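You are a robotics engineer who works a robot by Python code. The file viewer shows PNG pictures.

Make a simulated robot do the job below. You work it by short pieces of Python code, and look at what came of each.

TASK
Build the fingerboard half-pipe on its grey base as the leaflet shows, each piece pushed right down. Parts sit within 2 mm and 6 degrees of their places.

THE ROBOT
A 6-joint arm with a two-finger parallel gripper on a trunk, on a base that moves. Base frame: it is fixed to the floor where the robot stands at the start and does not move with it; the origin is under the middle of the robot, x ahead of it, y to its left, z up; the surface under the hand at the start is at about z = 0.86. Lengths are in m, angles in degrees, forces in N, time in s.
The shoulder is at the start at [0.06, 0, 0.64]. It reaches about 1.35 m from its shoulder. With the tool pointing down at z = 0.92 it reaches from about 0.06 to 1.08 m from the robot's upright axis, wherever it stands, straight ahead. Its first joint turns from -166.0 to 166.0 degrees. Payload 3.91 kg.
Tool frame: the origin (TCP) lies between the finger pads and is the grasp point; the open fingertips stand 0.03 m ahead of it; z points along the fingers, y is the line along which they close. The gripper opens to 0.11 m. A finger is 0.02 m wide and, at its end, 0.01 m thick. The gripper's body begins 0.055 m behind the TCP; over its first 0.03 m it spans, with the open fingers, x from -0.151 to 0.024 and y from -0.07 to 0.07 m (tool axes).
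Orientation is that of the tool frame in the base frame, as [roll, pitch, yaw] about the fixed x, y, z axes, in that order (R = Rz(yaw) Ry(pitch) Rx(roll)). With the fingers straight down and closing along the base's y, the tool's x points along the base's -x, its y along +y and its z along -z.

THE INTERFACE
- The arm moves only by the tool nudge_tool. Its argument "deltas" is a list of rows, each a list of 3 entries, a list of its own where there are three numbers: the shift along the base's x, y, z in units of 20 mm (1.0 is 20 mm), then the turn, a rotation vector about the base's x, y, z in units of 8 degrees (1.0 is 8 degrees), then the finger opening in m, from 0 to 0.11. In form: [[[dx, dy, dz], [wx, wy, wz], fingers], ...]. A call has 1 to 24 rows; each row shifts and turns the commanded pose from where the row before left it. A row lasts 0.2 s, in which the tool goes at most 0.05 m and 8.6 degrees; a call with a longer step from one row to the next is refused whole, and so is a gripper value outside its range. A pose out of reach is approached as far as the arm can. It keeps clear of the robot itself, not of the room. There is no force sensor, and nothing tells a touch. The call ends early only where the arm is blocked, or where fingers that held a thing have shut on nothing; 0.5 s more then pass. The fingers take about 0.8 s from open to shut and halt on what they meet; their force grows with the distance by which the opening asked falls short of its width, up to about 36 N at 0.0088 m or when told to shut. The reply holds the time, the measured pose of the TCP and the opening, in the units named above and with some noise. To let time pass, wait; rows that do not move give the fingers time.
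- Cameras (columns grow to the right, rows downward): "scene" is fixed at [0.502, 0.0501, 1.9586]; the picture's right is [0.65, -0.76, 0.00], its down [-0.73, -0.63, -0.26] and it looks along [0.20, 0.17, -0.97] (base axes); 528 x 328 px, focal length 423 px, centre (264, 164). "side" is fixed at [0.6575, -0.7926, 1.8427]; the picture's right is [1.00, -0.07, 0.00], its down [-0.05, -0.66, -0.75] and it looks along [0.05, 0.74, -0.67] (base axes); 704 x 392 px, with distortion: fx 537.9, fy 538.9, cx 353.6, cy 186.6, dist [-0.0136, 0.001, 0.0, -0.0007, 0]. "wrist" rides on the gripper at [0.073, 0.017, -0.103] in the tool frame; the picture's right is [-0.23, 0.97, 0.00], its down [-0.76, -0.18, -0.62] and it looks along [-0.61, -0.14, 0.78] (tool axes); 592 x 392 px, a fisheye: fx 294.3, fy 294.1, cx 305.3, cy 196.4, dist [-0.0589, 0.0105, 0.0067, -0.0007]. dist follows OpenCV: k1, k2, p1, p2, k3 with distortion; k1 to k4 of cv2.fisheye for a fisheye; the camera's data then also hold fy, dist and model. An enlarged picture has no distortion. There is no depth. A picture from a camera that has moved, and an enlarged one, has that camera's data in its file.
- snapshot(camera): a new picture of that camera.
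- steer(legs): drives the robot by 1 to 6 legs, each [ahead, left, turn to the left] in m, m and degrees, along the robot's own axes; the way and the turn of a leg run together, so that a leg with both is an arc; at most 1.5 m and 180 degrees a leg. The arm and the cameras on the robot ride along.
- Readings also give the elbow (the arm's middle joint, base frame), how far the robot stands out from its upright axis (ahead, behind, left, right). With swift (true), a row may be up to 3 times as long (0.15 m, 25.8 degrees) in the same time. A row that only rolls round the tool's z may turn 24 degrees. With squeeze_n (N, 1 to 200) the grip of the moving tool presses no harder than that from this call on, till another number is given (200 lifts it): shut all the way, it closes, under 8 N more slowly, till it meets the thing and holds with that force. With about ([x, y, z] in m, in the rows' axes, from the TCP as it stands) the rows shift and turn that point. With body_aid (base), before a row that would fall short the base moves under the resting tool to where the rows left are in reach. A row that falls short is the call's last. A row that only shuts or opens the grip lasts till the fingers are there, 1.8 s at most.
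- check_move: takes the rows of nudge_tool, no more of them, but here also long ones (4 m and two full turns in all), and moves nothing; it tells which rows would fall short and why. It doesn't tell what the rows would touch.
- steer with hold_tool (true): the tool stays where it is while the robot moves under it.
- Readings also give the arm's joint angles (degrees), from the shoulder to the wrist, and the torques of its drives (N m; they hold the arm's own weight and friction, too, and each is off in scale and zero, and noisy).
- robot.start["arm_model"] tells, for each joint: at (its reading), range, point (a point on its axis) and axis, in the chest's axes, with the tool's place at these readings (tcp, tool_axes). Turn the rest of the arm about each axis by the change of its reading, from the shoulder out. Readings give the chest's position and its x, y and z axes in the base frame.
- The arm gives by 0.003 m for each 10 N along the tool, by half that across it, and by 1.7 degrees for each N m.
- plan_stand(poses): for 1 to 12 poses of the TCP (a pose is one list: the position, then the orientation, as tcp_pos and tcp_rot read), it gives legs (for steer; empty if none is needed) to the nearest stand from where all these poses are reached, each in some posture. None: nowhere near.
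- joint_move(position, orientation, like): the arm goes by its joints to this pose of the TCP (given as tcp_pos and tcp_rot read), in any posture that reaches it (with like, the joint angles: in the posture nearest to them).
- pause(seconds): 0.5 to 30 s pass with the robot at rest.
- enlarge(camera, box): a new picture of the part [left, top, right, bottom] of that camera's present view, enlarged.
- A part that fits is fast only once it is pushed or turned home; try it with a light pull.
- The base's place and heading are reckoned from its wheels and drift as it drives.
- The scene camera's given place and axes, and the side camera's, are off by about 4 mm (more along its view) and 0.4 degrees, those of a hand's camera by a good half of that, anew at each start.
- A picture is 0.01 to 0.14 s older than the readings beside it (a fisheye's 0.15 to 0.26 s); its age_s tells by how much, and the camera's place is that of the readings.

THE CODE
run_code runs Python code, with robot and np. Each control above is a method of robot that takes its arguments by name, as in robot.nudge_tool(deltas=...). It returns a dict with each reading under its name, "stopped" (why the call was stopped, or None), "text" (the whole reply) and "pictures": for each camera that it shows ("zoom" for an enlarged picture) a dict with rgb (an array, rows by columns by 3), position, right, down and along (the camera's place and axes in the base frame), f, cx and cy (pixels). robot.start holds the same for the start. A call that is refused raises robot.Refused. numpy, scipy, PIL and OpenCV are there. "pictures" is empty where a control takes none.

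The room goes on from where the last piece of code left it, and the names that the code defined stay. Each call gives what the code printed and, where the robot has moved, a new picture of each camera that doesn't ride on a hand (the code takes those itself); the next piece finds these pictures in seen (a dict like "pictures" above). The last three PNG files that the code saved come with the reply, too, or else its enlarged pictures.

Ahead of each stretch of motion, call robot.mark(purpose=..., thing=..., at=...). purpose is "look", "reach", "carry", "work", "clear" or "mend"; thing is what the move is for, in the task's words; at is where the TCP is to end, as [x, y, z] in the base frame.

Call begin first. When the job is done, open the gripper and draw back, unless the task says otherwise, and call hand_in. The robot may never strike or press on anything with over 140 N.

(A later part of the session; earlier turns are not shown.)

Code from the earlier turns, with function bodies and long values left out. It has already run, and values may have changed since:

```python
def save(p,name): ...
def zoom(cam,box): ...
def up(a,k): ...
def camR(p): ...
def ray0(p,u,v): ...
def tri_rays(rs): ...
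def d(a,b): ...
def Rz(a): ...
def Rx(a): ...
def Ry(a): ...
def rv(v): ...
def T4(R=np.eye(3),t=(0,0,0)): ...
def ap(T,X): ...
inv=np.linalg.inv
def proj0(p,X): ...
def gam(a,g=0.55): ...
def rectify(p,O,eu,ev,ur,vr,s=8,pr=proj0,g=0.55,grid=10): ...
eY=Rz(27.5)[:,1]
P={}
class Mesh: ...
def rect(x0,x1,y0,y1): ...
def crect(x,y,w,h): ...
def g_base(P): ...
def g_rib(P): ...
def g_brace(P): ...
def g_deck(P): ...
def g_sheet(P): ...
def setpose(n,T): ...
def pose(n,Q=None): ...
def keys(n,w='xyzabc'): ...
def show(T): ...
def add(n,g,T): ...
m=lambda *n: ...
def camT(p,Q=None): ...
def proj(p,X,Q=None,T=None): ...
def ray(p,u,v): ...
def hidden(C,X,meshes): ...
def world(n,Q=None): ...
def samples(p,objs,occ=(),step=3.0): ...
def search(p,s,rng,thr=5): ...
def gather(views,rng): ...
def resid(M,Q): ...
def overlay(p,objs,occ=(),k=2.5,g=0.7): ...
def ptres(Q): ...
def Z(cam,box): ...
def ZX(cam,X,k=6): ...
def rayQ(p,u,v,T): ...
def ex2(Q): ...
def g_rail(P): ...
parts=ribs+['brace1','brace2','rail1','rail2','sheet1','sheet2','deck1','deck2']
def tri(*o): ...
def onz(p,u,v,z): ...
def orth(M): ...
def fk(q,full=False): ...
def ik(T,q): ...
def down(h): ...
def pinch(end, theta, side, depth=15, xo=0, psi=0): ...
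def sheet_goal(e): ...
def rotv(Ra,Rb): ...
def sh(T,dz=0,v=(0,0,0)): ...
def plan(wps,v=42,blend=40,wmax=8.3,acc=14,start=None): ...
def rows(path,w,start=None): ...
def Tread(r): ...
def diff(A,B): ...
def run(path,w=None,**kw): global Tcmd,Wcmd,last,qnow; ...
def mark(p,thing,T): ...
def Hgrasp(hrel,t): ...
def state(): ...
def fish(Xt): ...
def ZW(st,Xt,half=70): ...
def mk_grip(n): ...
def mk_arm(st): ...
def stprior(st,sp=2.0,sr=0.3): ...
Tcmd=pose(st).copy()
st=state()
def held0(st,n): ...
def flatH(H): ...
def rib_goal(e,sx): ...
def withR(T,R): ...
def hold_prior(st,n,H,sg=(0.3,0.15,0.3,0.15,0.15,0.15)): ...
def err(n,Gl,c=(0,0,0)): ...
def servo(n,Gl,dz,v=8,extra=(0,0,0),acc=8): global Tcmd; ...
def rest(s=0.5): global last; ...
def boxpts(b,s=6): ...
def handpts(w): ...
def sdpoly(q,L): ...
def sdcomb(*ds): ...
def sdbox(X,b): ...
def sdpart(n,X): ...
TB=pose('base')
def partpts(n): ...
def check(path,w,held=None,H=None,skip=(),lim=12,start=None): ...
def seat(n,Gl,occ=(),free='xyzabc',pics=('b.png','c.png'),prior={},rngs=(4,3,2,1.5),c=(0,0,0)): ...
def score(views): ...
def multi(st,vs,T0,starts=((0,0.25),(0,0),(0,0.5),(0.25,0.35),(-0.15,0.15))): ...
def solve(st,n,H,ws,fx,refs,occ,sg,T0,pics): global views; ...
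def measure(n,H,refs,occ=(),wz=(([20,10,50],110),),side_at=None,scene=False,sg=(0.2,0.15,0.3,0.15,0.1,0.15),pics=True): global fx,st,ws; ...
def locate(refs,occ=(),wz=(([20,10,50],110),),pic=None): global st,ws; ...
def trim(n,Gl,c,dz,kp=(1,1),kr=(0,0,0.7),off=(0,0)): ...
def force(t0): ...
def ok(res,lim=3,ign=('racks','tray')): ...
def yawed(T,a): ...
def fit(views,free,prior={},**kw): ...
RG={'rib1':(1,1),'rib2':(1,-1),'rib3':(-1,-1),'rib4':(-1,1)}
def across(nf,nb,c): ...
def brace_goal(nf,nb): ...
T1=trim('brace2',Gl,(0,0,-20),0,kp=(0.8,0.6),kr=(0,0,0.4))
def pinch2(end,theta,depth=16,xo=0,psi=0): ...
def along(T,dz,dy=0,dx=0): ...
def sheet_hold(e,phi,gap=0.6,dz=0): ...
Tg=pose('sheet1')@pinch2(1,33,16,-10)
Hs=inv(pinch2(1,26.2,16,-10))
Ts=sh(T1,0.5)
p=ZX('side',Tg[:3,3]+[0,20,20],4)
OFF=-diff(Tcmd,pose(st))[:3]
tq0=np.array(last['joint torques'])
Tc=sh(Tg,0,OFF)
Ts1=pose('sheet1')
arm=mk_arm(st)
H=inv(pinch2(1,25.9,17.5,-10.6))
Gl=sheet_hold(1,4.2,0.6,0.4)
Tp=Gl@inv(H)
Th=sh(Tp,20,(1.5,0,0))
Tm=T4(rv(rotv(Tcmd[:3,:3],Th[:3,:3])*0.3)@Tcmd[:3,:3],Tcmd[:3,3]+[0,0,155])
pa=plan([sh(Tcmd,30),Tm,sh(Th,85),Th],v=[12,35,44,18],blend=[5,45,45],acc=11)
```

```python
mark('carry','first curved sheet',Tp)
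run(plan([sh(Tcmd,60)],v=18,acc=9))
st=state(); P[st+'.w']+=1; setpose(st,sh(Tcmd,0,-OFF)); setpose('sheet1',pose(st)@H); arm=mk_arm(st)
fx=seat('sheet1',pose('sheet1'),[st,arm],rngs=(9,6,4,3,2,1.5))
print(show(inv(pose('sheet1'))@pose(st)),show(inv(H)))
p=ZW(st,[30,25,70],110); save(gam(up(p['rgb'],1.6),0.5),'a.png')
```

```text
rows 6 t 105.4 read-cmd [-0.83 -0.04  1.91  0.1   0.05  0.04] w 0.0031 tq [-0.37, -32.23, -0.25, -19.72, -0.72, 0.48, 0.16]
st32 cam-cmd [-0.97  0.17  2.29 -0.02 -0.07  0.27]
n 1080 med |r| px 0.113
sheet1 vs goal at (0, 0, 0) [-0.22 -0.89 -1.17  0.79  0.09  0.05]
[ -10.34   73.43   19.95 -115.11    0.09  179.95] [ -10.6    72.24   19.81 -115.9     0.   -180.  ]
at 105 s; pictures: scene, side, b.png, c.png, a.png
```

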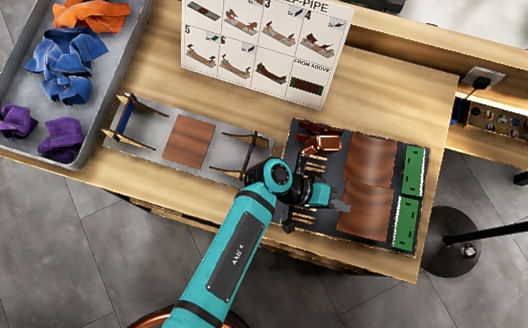

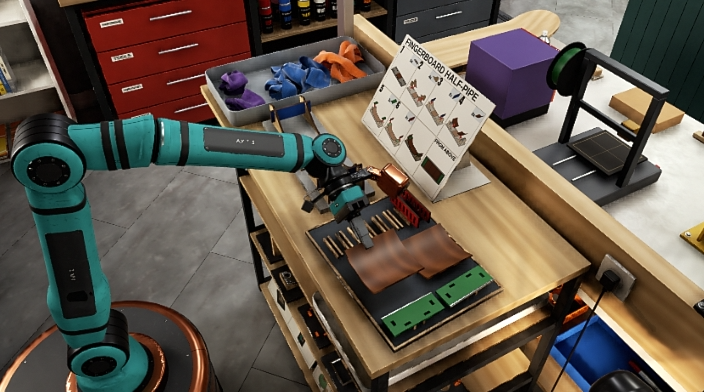

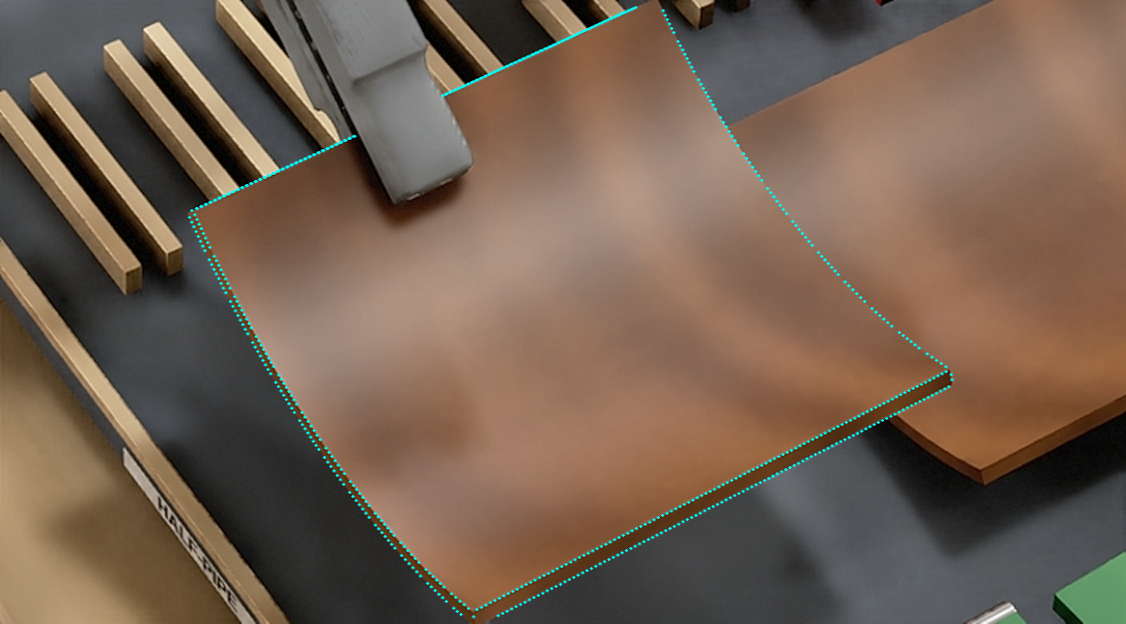

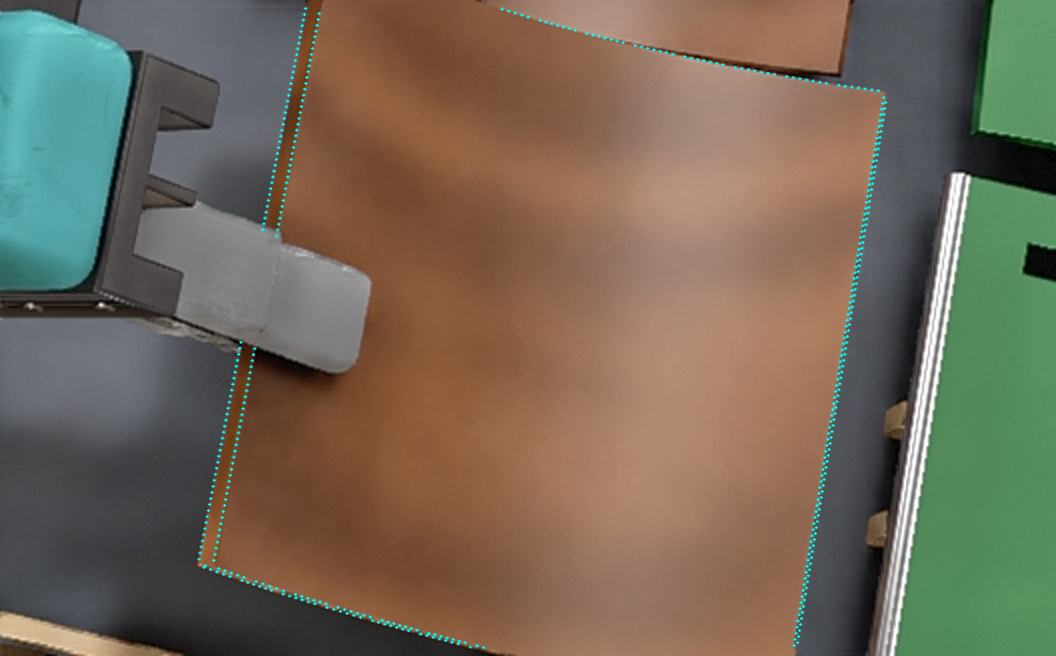

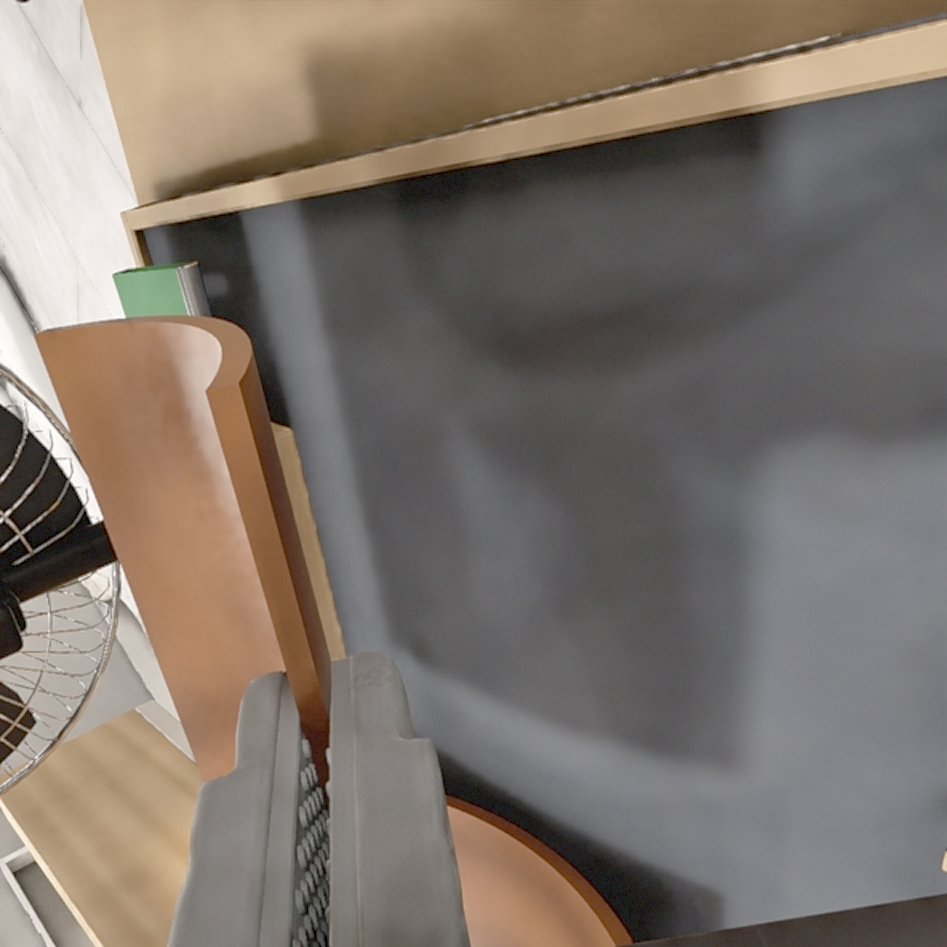

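```python
Tsh=pose('sheet1')
p2=ZW(st,ap(inv(pose(st))@Tsh,[-45,10,-8]),35)
multi(st,[(p,['sheet1'],[st]),(p2,['sheet1'],[st])],pose(st))
H=inv(pose(st))@Tsh; print(show(inv(H)))
for u,v in((292,428),(343,652)):
    o,dd=ray(p,u/1.6,v/1.6); o=ap(inv(Tsh),o); dd=Tsh[:3,:3].T@dd; print(o,o+dd*(-11-o[2])/dd[2])
save(overlay(p2,['sheet1'],[st],k=1.6,g=0.5),'d.png')
Tp=Gl@inv(H); Th=sh(Tp,18,(1.5,0,0))
Tm=T4(rv(rotv(Tcmd[:3,:3],Th[:3,:3])*0.3)@Tcmd[:3,:3],Tcmd[:3,3]+[0,0,95])
pa=plan([Tm,sh(Th,85),Th],v=[35,44,18],blend=[45,42],acc=11)
ok(check(pa,0,'sheet1',H,lim=20))
```

```text
scores [0.79 0.79 0.79 0.79 0.79]
[ -10.35   71.2    19.08 -114.88   -0.05 -179.9 ]
[-85.6281 175.0826  47.7513] [-46.1753   9.8684 -11.    ]
[-85.6281 175.0826  47.7513] [ -2.1075   7.9877 -11.    ]
24 rows; joints [-56.   3.   0.  68. -61.  70.   1.] [-16.  22.   0. 106. -26. 106.  32.]
   ('fingers', 'brace1') {22: 14.6, 23: 11.9}
   ('held', 'flat') {22: 17.9, 23: 12.7}
   ('held', 'rib1') {22: 19.6, 23: 16.6}
   ('held', 'rib2') {22: 19.0, 23: 16.0}
   ('held', 'base') {23: 18.7}
at 105 s; pictures: d.png
```

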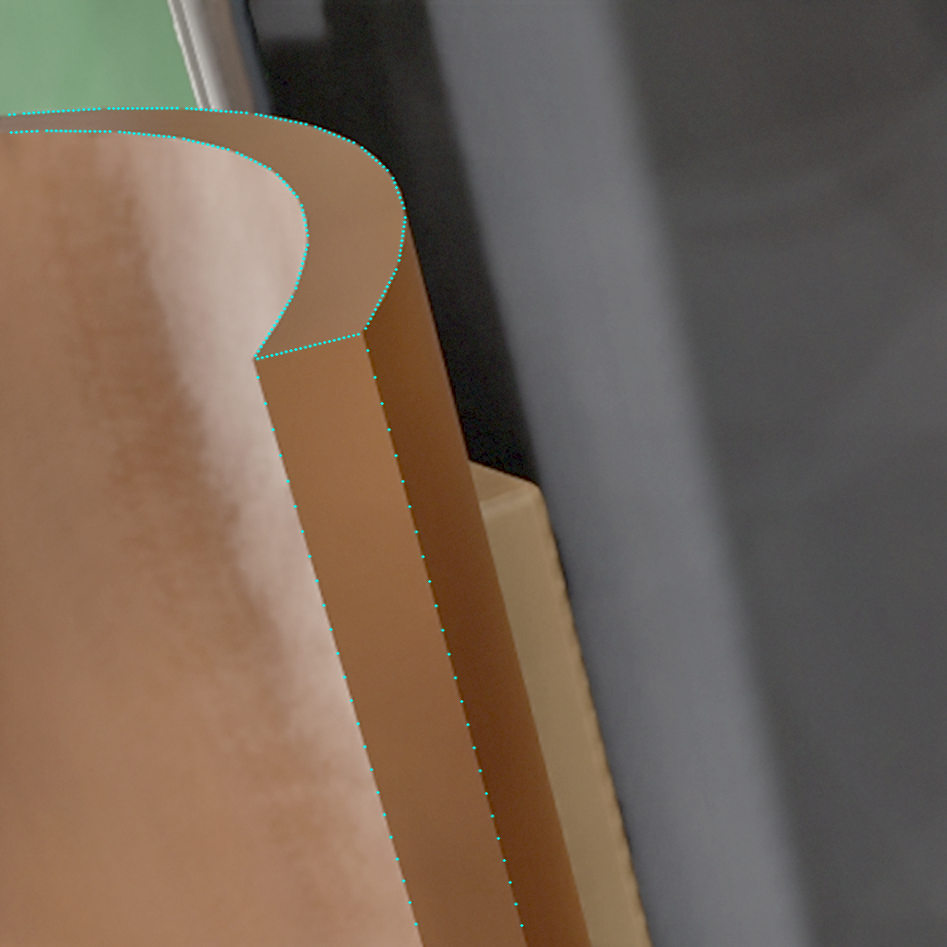

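```python
# the left ribs as they stand now, before the arm covers them
for n in('rib1','rib2'): seat(n,rib_goal(*RG[n]),[st,arm],pics=(),c=(0,92,19))
Th=sh(Tp,13,(1.3,0.3,0))
pa=plan([Tm,sh(Th,85),Th],v=[35,44,18],blend=[45,42],acc=11)
ok(check(pa,0,'sheet1',H,lim=12))
run(pa,0); rest()
WZs=(([20,10,60],110),([40,60,60],100))
Hn=measure('sheet1',H,['base','rib1','rib2','brace1'],wz=WZs,scene=True,sg=(0.5,0.3,0.5,0.5,0.5,0.3))
e=err('sheet1',Gl,(0,0,-7))
```

```text
n 372 med |r| px 0.18
rib1 vs goal at (0, 92, 19) [-0.35 -0.59 -0.08 -0.03  0.    0.31]
n 328 med |r| px 0.218
rib2 vs goal at (0, 92, 19) [-0.35  0.31  0.05 -0.03  0.    0.07]
24 rows; joints [-56.   3.   0.  69. -61.  70.   2.] [-16.  22.   0. 106. -26. 106.  32.]
   ('fingers', 'brace1') {22: 11.7, 23: 9.1}
   ('held', 'flat') {23: 7.8}
rows 24 t 110.6 read-cmd [-1.2   0.06  2.26 -0.04 -0.11  0.06] w 0.0031 tq [-0.85, -49.99, -0.37, -19.84, -0.25, 0.73, 0.02]
t 111.1 read-cmd [-1.2   0.46  2.26 -0.04 -0.11  0.06] w 0.0031 tq [-0.22, -50.34, -0.46, -19.35, -0.33, 0.72, 0.0]
st33 cam-cmd [-0.31  1.04  0.63 -0.18 -0.21  0.09]
scores [0.63 0.63 0.63 0.63 0.63]
n 2544 med |r| px 0.181
vis-cmd [-1.21  0.18  0.98 -0.08 -0.09  0.1 ] vis-cam [-0.9  -0.86  0.35  0.09  0.12  0.  ] 
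in-hand change [-0.17 -0.08  0.82  0.1   0.13 -0.09] sd [0.02 0.02 0.03 0.03 0.03 0.03] score [0.66 0.63 0.77 0.81]
sheet1 vs goal at (0, 0, -7) [ 0.46  7.34 11.26 -0.21  0.14  0.03]
at 111 s; pictures: scene, side, a.png, b.png, c.png
```

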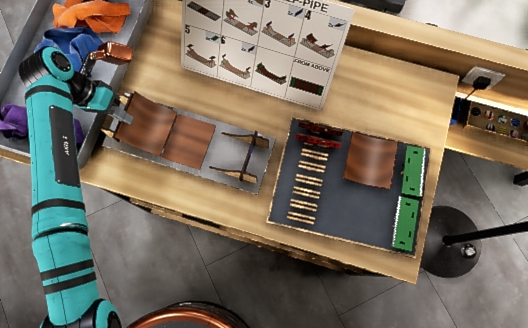

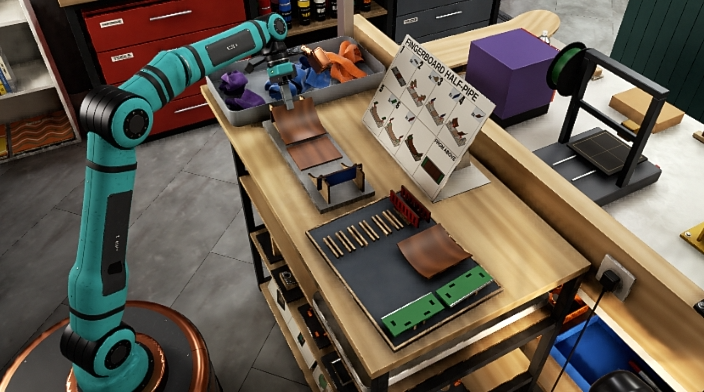

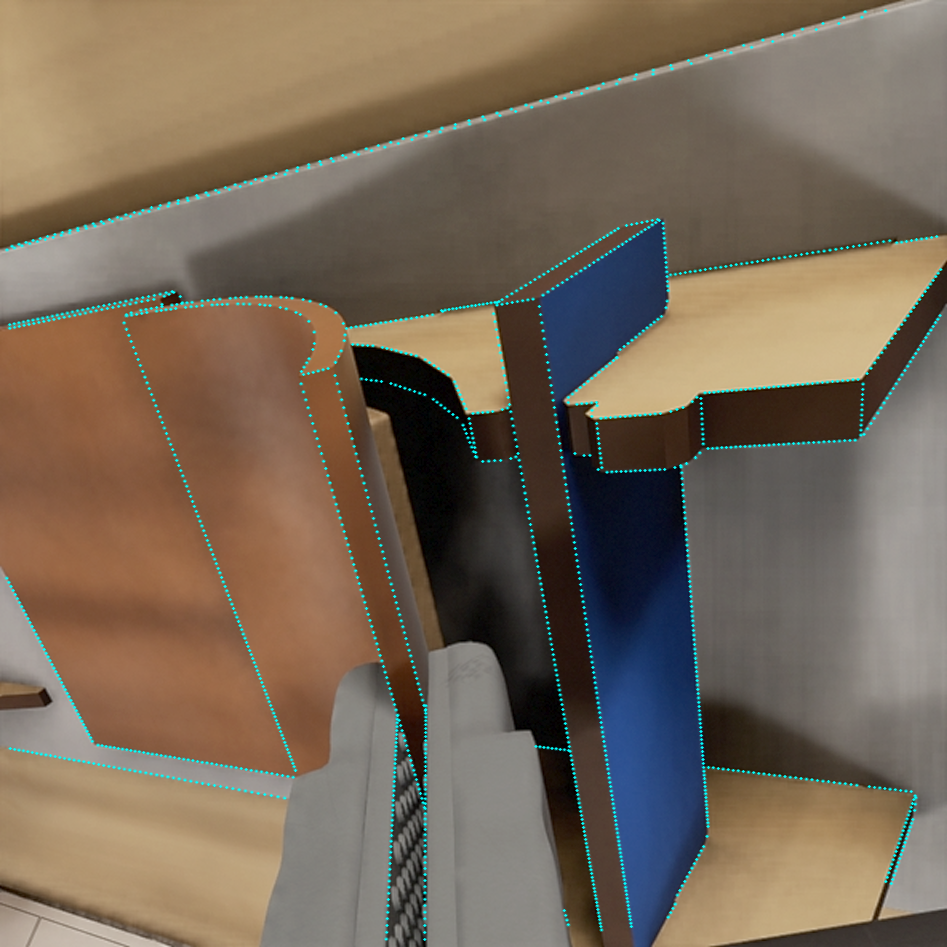

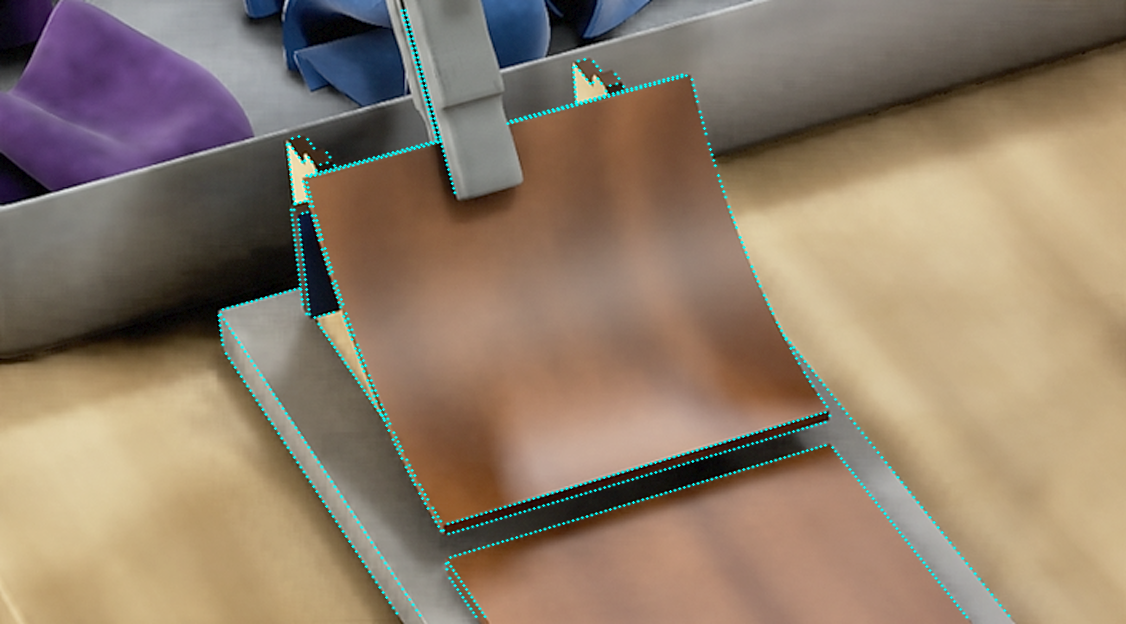

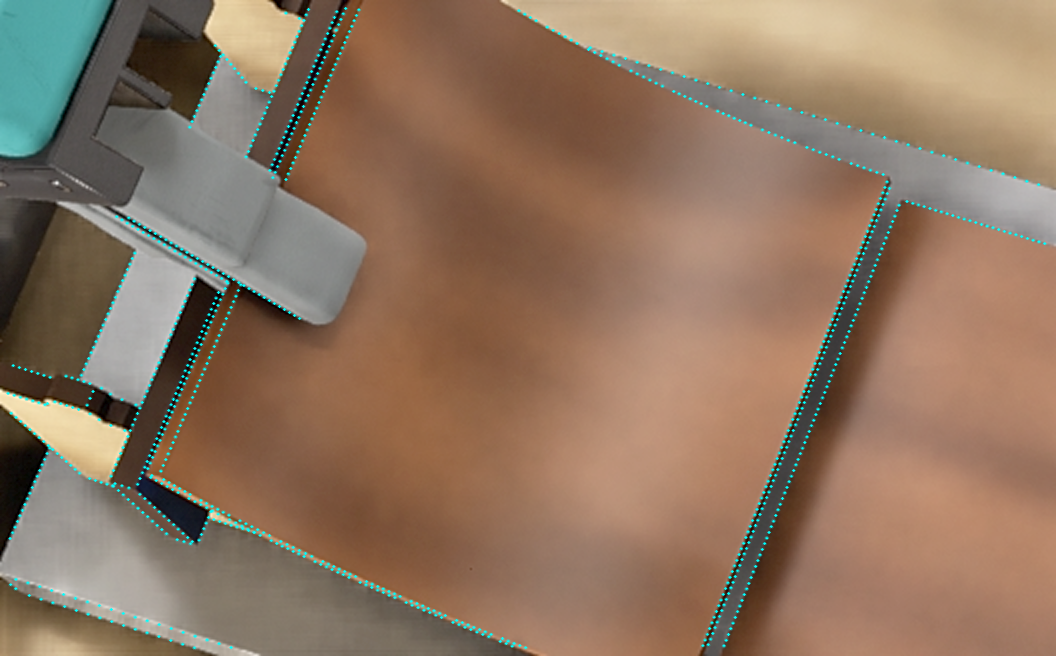

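```python
H=Hn
def trimw(n,Gl,c,k=(1,1,1),off=(0,0,0),kr=0.0):
    RB=pose('base')[:3,:3]; e=RB.T@(ap(pose(n),c)-ap(Gl,c))-off; print('off in base axes',np.round(e,2))
    cw=ap(pose(n),c); R=rv([0,0,kr*rotv(pose(n)[:3,:3],Gl[:3,:3])[2]])
    return T4(R,cw-RB@(e*k)-R@cw)@Tcmd
tq0=np.array(last['joint torques'])
T1=trimw('sheet1',Gl,(0,-42.4,3.5),k=(0.8,0.9,1),off=(0.35,0,0))
run([sh(T1,z) for z in(11.5,8.5,5.5,3,1,0)]); rest(); force(tq0)
Hn=measure('sheet1',H,['base','rib1','rib2','brace1'],wz=WZs,scene=True,sg=(0.5,0.3,0.5,0.5,0.5,0.3))
trimw('sheet1',Gl,(0,-42.4,3.5)); e=err('sheet1',Gl,(0,0,-7))
print(ap(inv(TB)@pose('sheet1'),[[-65,-60,16.08],[65,-60,16.08],[-65,-62,12.6],[65,-62,12.6]]))
check([pose(st)],3.1,'sheet1',Hn,start=pose(st));
```

```text
off in base axes [ 0.16 -0.32 13.59]
rows 6 t 112.7 read-cmd [-0.87 -0.36  0.95 -0.13 -0.15  0.06] w 0.0031 tq [0.04, -49.81, -0.59, -19.48, -0.38, 0.47, 0.15]
t 113.2 read-cmd [-0.97 -0.26  0.85 -0.13 -0.15  0.06] w 0.0031 tq [-0.15, -49.66, -0.51, -19.95, -0.25, 0.71, 0.06]
push N 0.3
st34 cam-cmd [-1.19 -0.52  0.47 -0.3  -0.19  0.11]
scores [0.64 0.64 0.64 0.64 0.64]
n 2294 med |r| px 0.228
vis-cmd [-1.7   0.27  0.88 -0.12 -0.12  0.11] vis-cam [-0.51  0.8   0.41  0.18  0.07  0.  ] 
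in-hand change [-0.   -0.01 -0.05  0.01 -0.01  0.02] sd [0.02 0.02 0.03 0.02 0.03 0.03] score [0.7  0.62 0.63 0.79]
off in base axes [0.02 0.19 0.05]
sheet1 vs goal at (0, 0, -7) [-0.05  0.13 -0.27 -0.27  0.12  0.05]
[[-64.9405  55.5685   5.0508]
 [ 65.0591  55.823    4.8916]
 [-64.946   55.8512   1.047 ]
 [ 65.0537  56.1058   0.8878]]
1 rows; joints [-56.  22.   0.  77. -26.  98.  33.] [-56.  22.   0.  77. -26.  98.  33.]
   ('fingers', 'brace1') {0: 1.7}
   ('held', 'base') {0: 0.8}
   ('held', 'flat') {0: 0.8}
   ('held', 'rib1') {0: 0.3}
   ('held', 'rib2') {0: 0.1}
   ('held', 'brace1') {0: 11.2}
at 113 s; pictures: scene, side, a.png, b.png, c.png
```

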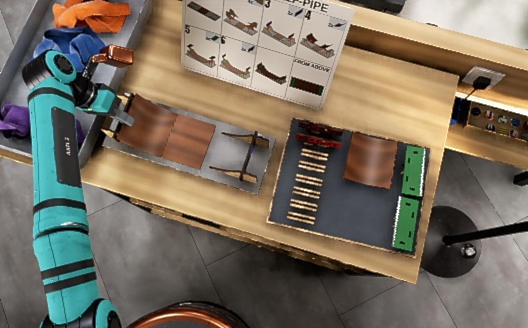

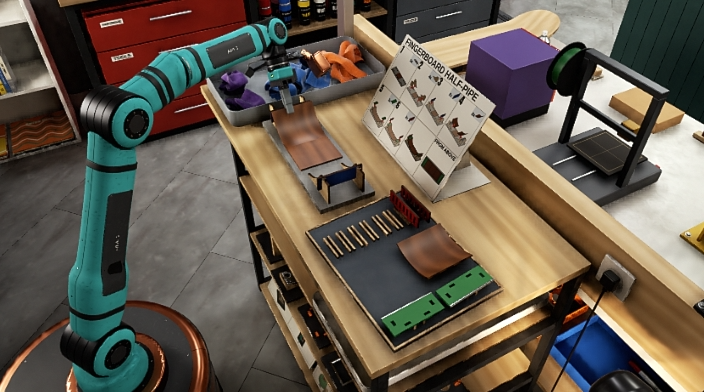

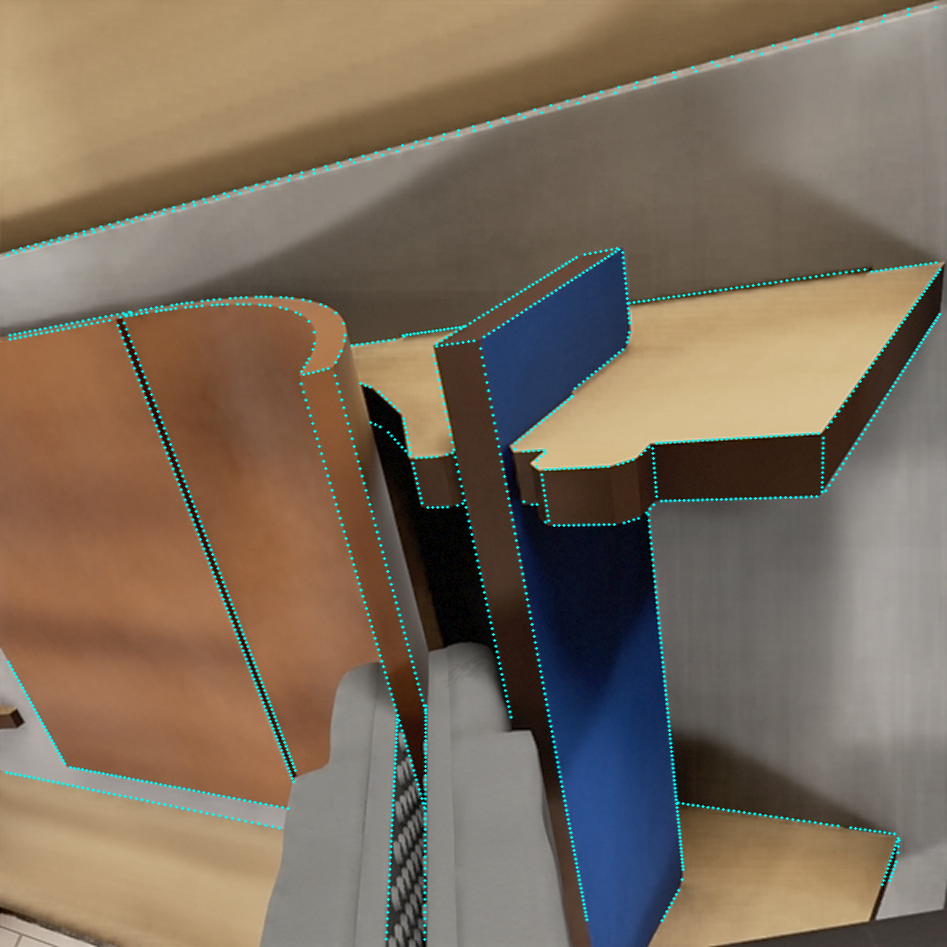

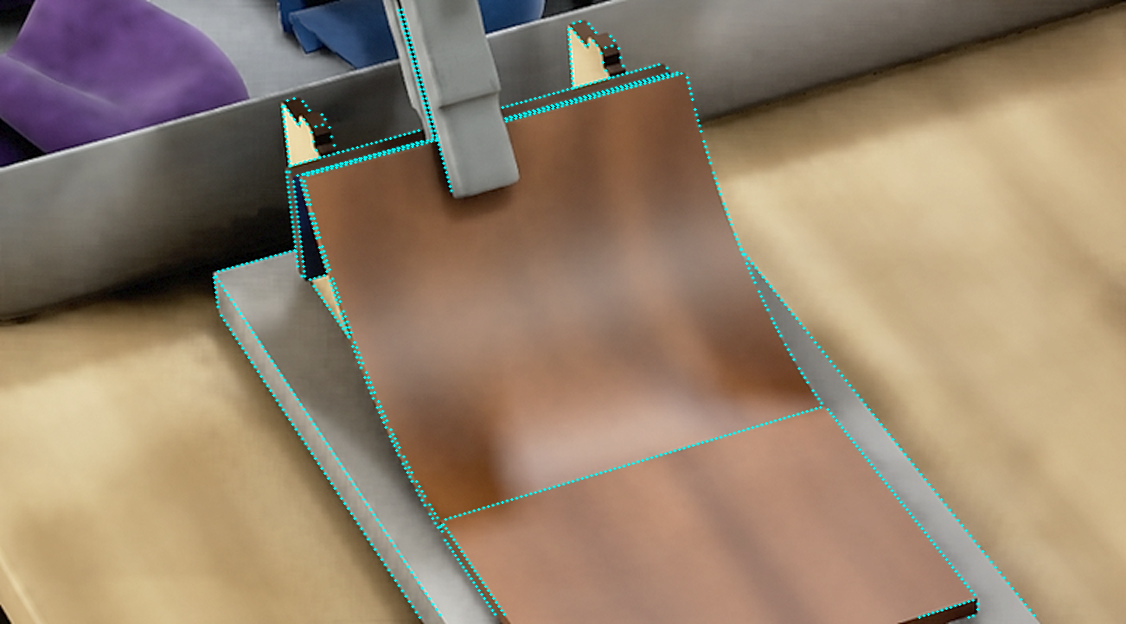

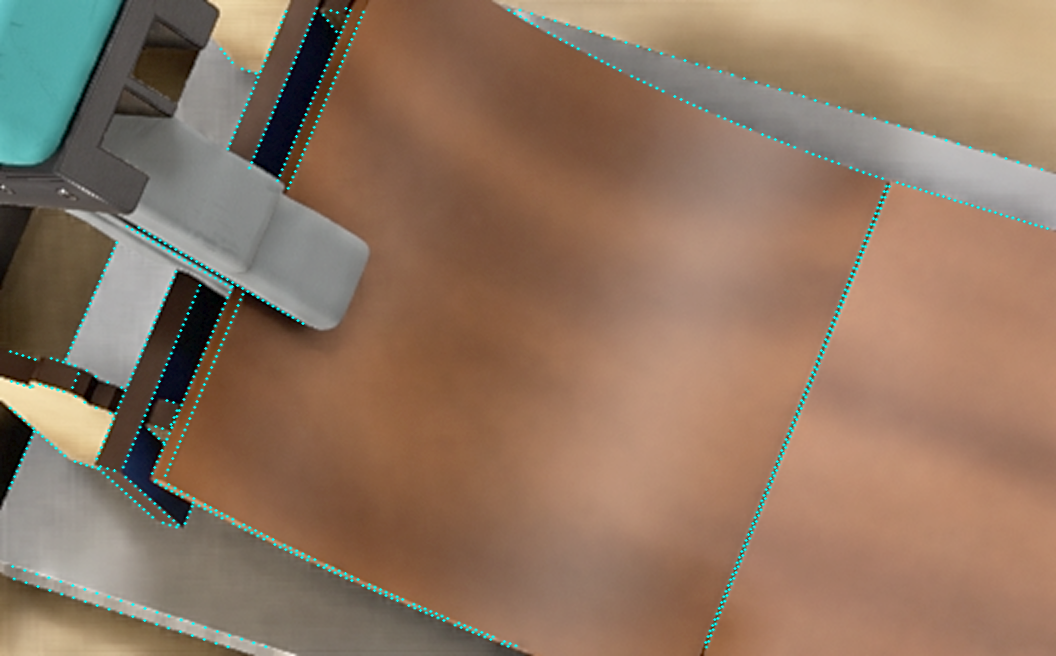

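```python
Tr=along(T1,0,-1.4)
mark('clear','first curved sheet',along(Tr,-35))
run([Tr,Tr,along(Tr,-2),along(Tr,-6),along(Tr,-11),along(Tr,-16),along(Tr,-22),along(Tr,-30),along(Tr,-35)],[0]+[7.5]*8); rest(); force(tq0)
SGL=pose('base')@sheet_goal(1); setpose('sheet1',SGL)
locate(['base','rib1','rib2','brace1'],['sheet1'],wz=WZs); arm=mk_arm(st)
seat('sheet1',SGL,[st,arm],rngs=(7,5,3,2,1.5))
print(ap(inv(TB)@pose('sheet1'),[[-65,-60,16.08],[65,-60,16.08],[-65,60,16.08],[65,60,16.08]]))
save(overlay(ws[0],['sheet1'],[st,'base'],k=1.6),'a.png')
```

```text
rows 9 t 115.3 read-cmd [ 0.96  1.42  0.81 -0.17 -0.05  0.06] w 0.0074 tq [0.13, -50.95, 0.12, -19.64, -0.35, 0.63, 0.04]
t 115.8 read-cmd [ 0.96  1.42  0.71 -0.17 -0.05  0.06] w 0.0074 tq [-0.01, -50.58, -0.14, -19.2, -0.37, 0.63, 0.04]
push N -0.1
st35 cam-cmd [-0.52  0.61  1.04 -0.12 -0.08  0.11]
scores [0.59 0.59 0.59 0.59 0.59]
vis-cmd [-0.37 -0.4   1.23 -0.04  0.14  0.35] vis-cam [ 0.15 -1.    0.19  0.08  0.23  0.24]
n 788 med |r| px 0.119
sheet1 vs goal at (0, 0, 0) [ 0.05 -0.32  0.22 -0.39  0.29  0.  ]
[[-64.864   54.3423   6.7314]
 [ 65.1342  54.6749   6.1537]
 [-64.8675 158.6725  66.0206]
 [ 65.1308 159.005   65.443 ]]
at 116 s; pictures: scene, side, b.png, c.png, a.png
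```

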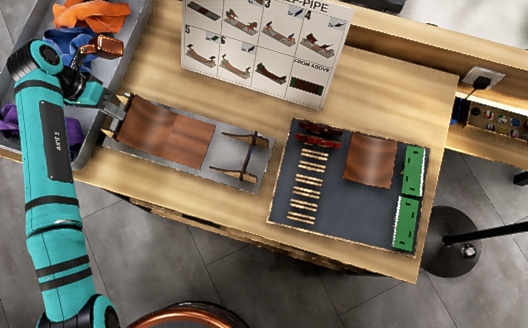

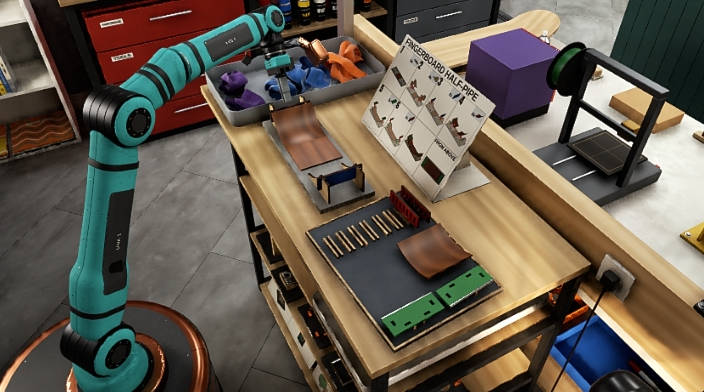

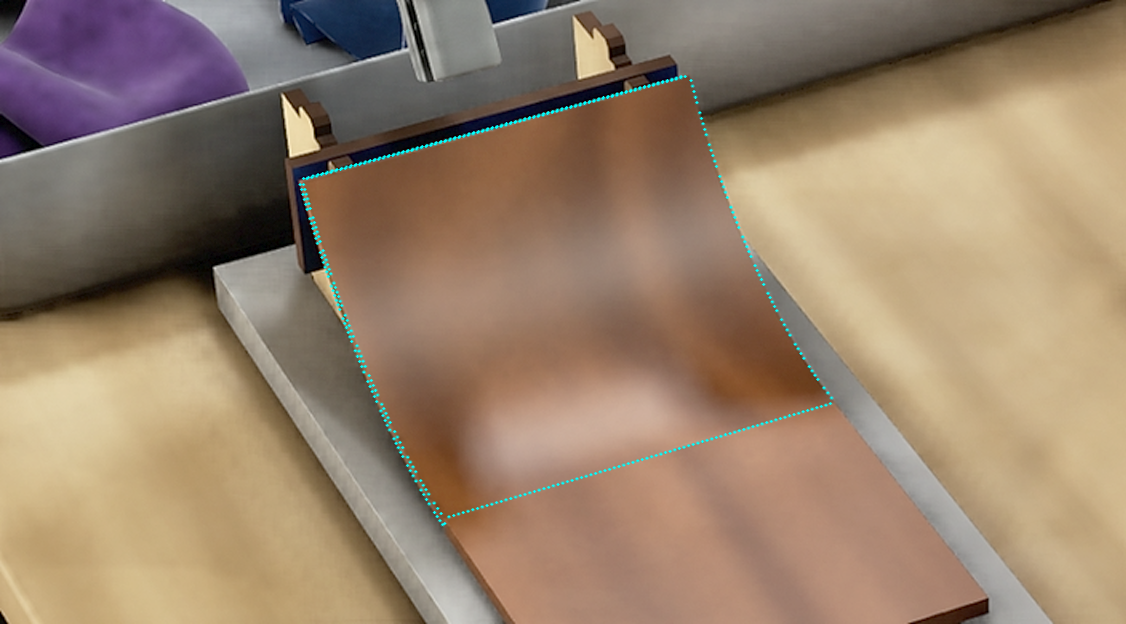

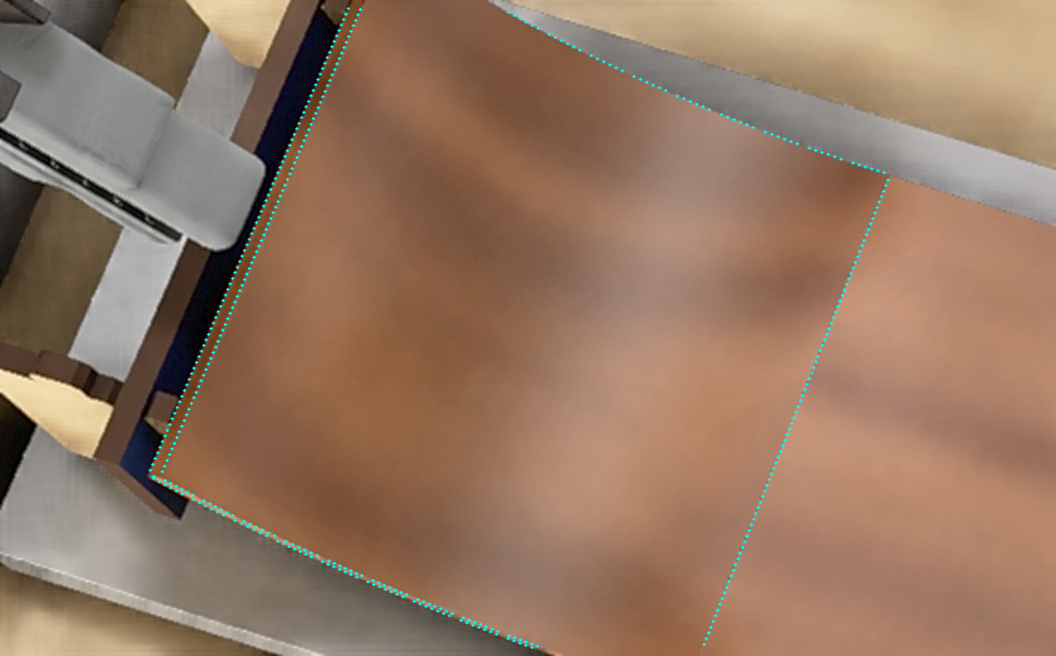

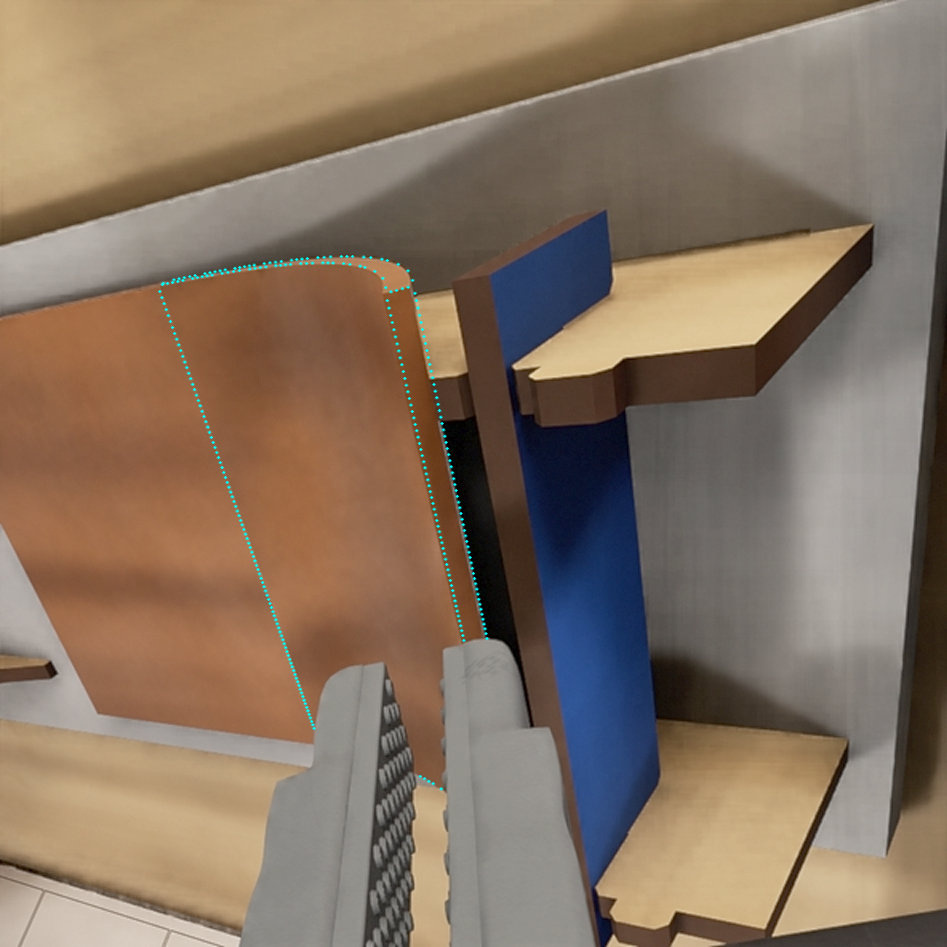

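```python
for n in('sheet2','deck2','deck1'):
    T=pose(n); seat(n,T,[],free='xyzc',pics=())
for n in('rib3','rib4'): seat(n,rib_goal(*RG[n]),[st,arm],pics=(),c=(0,92,19))
seat('brace2',pose('base')@T4(Rz(90),[0,-172,64]),[st,arm],pics=())
Tg=pose('sheet2')@pinch2(-1,42,15.5,0)
check([along(Tg,-24),along(Tg,-12),Tg],14,lim=15,start=along(Tg,-24))
OFF=np.array([1.0,0.6,-0.4])
Tpre=sh(along(Tg,-24),4,OFF)
pa=plan([sh(Tcmd,60),sh(Tpre,85,25*eY),Tpre],v=[35,56,20],blend=[35,45],acc=13)
check(pa,14,lim=30)
print(robot.check_move(deltas=rows(pa+[Tg],14)[-24:] if len(pa)<24 else rows(pa[1:]+[Tg],14))['text'])
save(np.zeros((8,8,3),np.uint8),'a.png')
```

```text
n 1024 med |r| px 0.099
sheet2 vs goal at (0, 0, 0) [-0.11  0.07 -0.09  0.    0.    0.  ]
n 713 med |r| px 0.118
deck2 vs goal at (0, 0, 0) [ 0.16 -0.02  0.07  0.    0.   -0.02]
n 767 med |r| px 0.094
deck1 vs goal at (0, 0, 0) [-0.17  0.06  0.06  0.    0.   -0.04]
n 382 med |r| px 0.148
rib3 vs goal at (0, 92, 19) [ 0.13  0.46 -0.27 -0.02  0.03 -0.03]
n 414 med |r| px 0.149
rib4 vs goal at (0, 92, 19) [-0.09  0.46 -0.06 -0.03  0.02 -0.  ]
n 613 med |r| px 0.056
brace2 vs goal at (0, 0, 0) [ 0.86 -0.31 -0.5  -0.01 -0.21 -0.03]
3 rows; joints [ 10.  39.   0.  54.  39. 111. -33.] [ 11.  41.   0.  58.  40. 114. -31.]
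   ('fingers', 'sheet2') {0: 9.3, 1: 2.8, 2: 2.4}
   ('fingers', 'deck2') {0: 8.2, 1: 5.3, 2: 4.2}
   ('fingers', 'tray') {1: 12.0, 2: 4.0}
   ('fingers', 'table') {2: 10.8}
   ('body', 'deck2') {2: 11.4}
24 rows; joints [-57.  14.   0.  50. -27.  89. -31.] [ 11.  41.   0.  78.  42. 118.  32.]
   ('fingers', 'rib2') {0: 29.4}
   ('fingers', 'brace1') {0: 16.2, 1: 28.0}
   ('fingers', 'sheet1') {0: 21.9}
   ('fingers', 'sheet2') {21: 21.4, 22: 13.0, 23: 11.0}
   ('fingers', 'deck2') {22: 16.4, 23: 11.0}
   ('fingers', 'tray') {22: 29.4, 23: 23.6}
would fall short: row 17, 18, 19, 20 (row 17: joint 5 at its end (1 is at the shoulder); short by 0.012 m and 2.0 degrees; another posture of the arm reaches the last pose; with body_aid the robot looks for a place from which the rows are in reach)
at 116 s; pictures: scene, side, a.png
```

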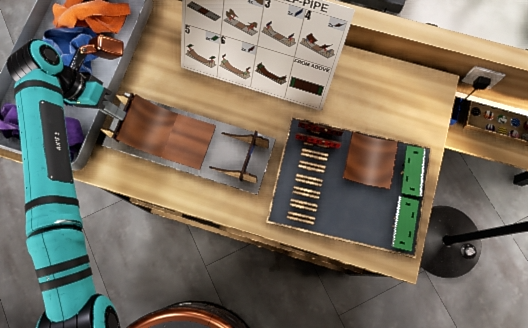

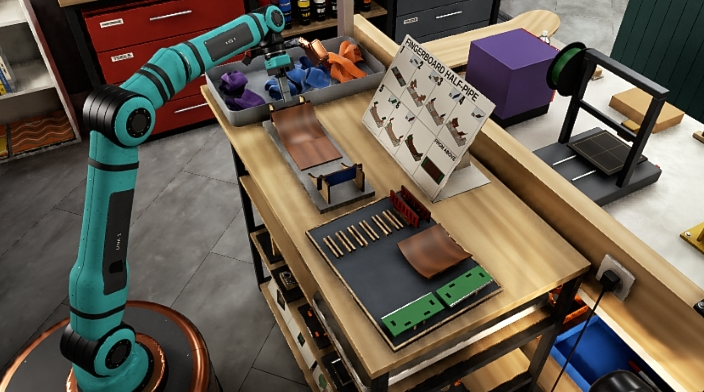

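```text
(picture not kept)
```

```python
def mixR(A,B,f,t): return T4(rv(rotv(A[:3,:3],B[:3,:3])*f)@A[:3,:3],t)
Tpre=sh(along(Tg,-23),1.5,OFF)
pa=plan([sh(Tcmd,60),mixR(Tcmd,Tpre,0.8,Tpre[:3,3]+[0,0,80]+25*eY),Tpre],v=[35,56,20],blend=[35,45],acc=13)
res=check(pa,14,lim=25); ok(res,6)
r=robot.check_move(deltas=rows(pa[1:]+[sh(Tg,0,OFF)],14))['text']; print(r)
assert r.startswith('every row')
mark('reach','second curved sheet',Tg)
run(pa,[7.5]*3+[14]*(len(pa)-3),swift=True); rest()
locate(['sheet2','deck1','deck2','rail1','rail2'],[],wz=(([0,0,50],110),([30,-35,30],110)),pic='a.png')
arm=mk_arm(st); p=ZX('scene',Tg[:3,3],5); save(overlay(p,[st,'sheet2','deck2'],[arm],k=2),'b.png'); save(overlay(ws[1],[st,'sheet2','deck2'],k=1.6),'c.png')
```

```text
23 rows; joints [-57.  14.   0.  52. -27.  89. -31.] [ 11.  41.   0.  78.  40. 114.  32.]
   ('fingers', 'brace1') {0: 16.4}
   ('fingers', 'sheet1') {0: 22.0}
   ('fingers', 'sheet2') {20: 19.6, 21: 10.5, 22: 8.7}
   ('fingers', 'deck2') {21: 14.4, 22: 9.1}
   ('fingers', 'tray') {22: 20.4}
every row is in reach
rows 23 t 121.5 read-cmd [-0.27  2.01  0.74 -0.1   0.17 -0.36] w 0.0138 tq [-0.26, -66.53, 0.16, -19.14, 1.35, 0.7, -0.15]
t 122.0 read-cmd [-0.27  1.91  0.94 -0.1   0.17 -0.36] w 0.0138 tq [0.26, -66.66, -0.69, -19.45, 1.4, 0.85, -0.19]
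st36 cam-cmd [-0.27  1.36  1.26 -0.05  0.2  -0.26]
scores [0.4  0.4  0.39 0.39 0.4 ]
vis-cmd [-0.61 -0.64  0.15  0.38  0.64 -0.23] vis-cam [-0.34 -2.   -1.11  0.43  0.44  0.03]
at 122 s; pictures: scene, side, a.png, b.png, c.png
```

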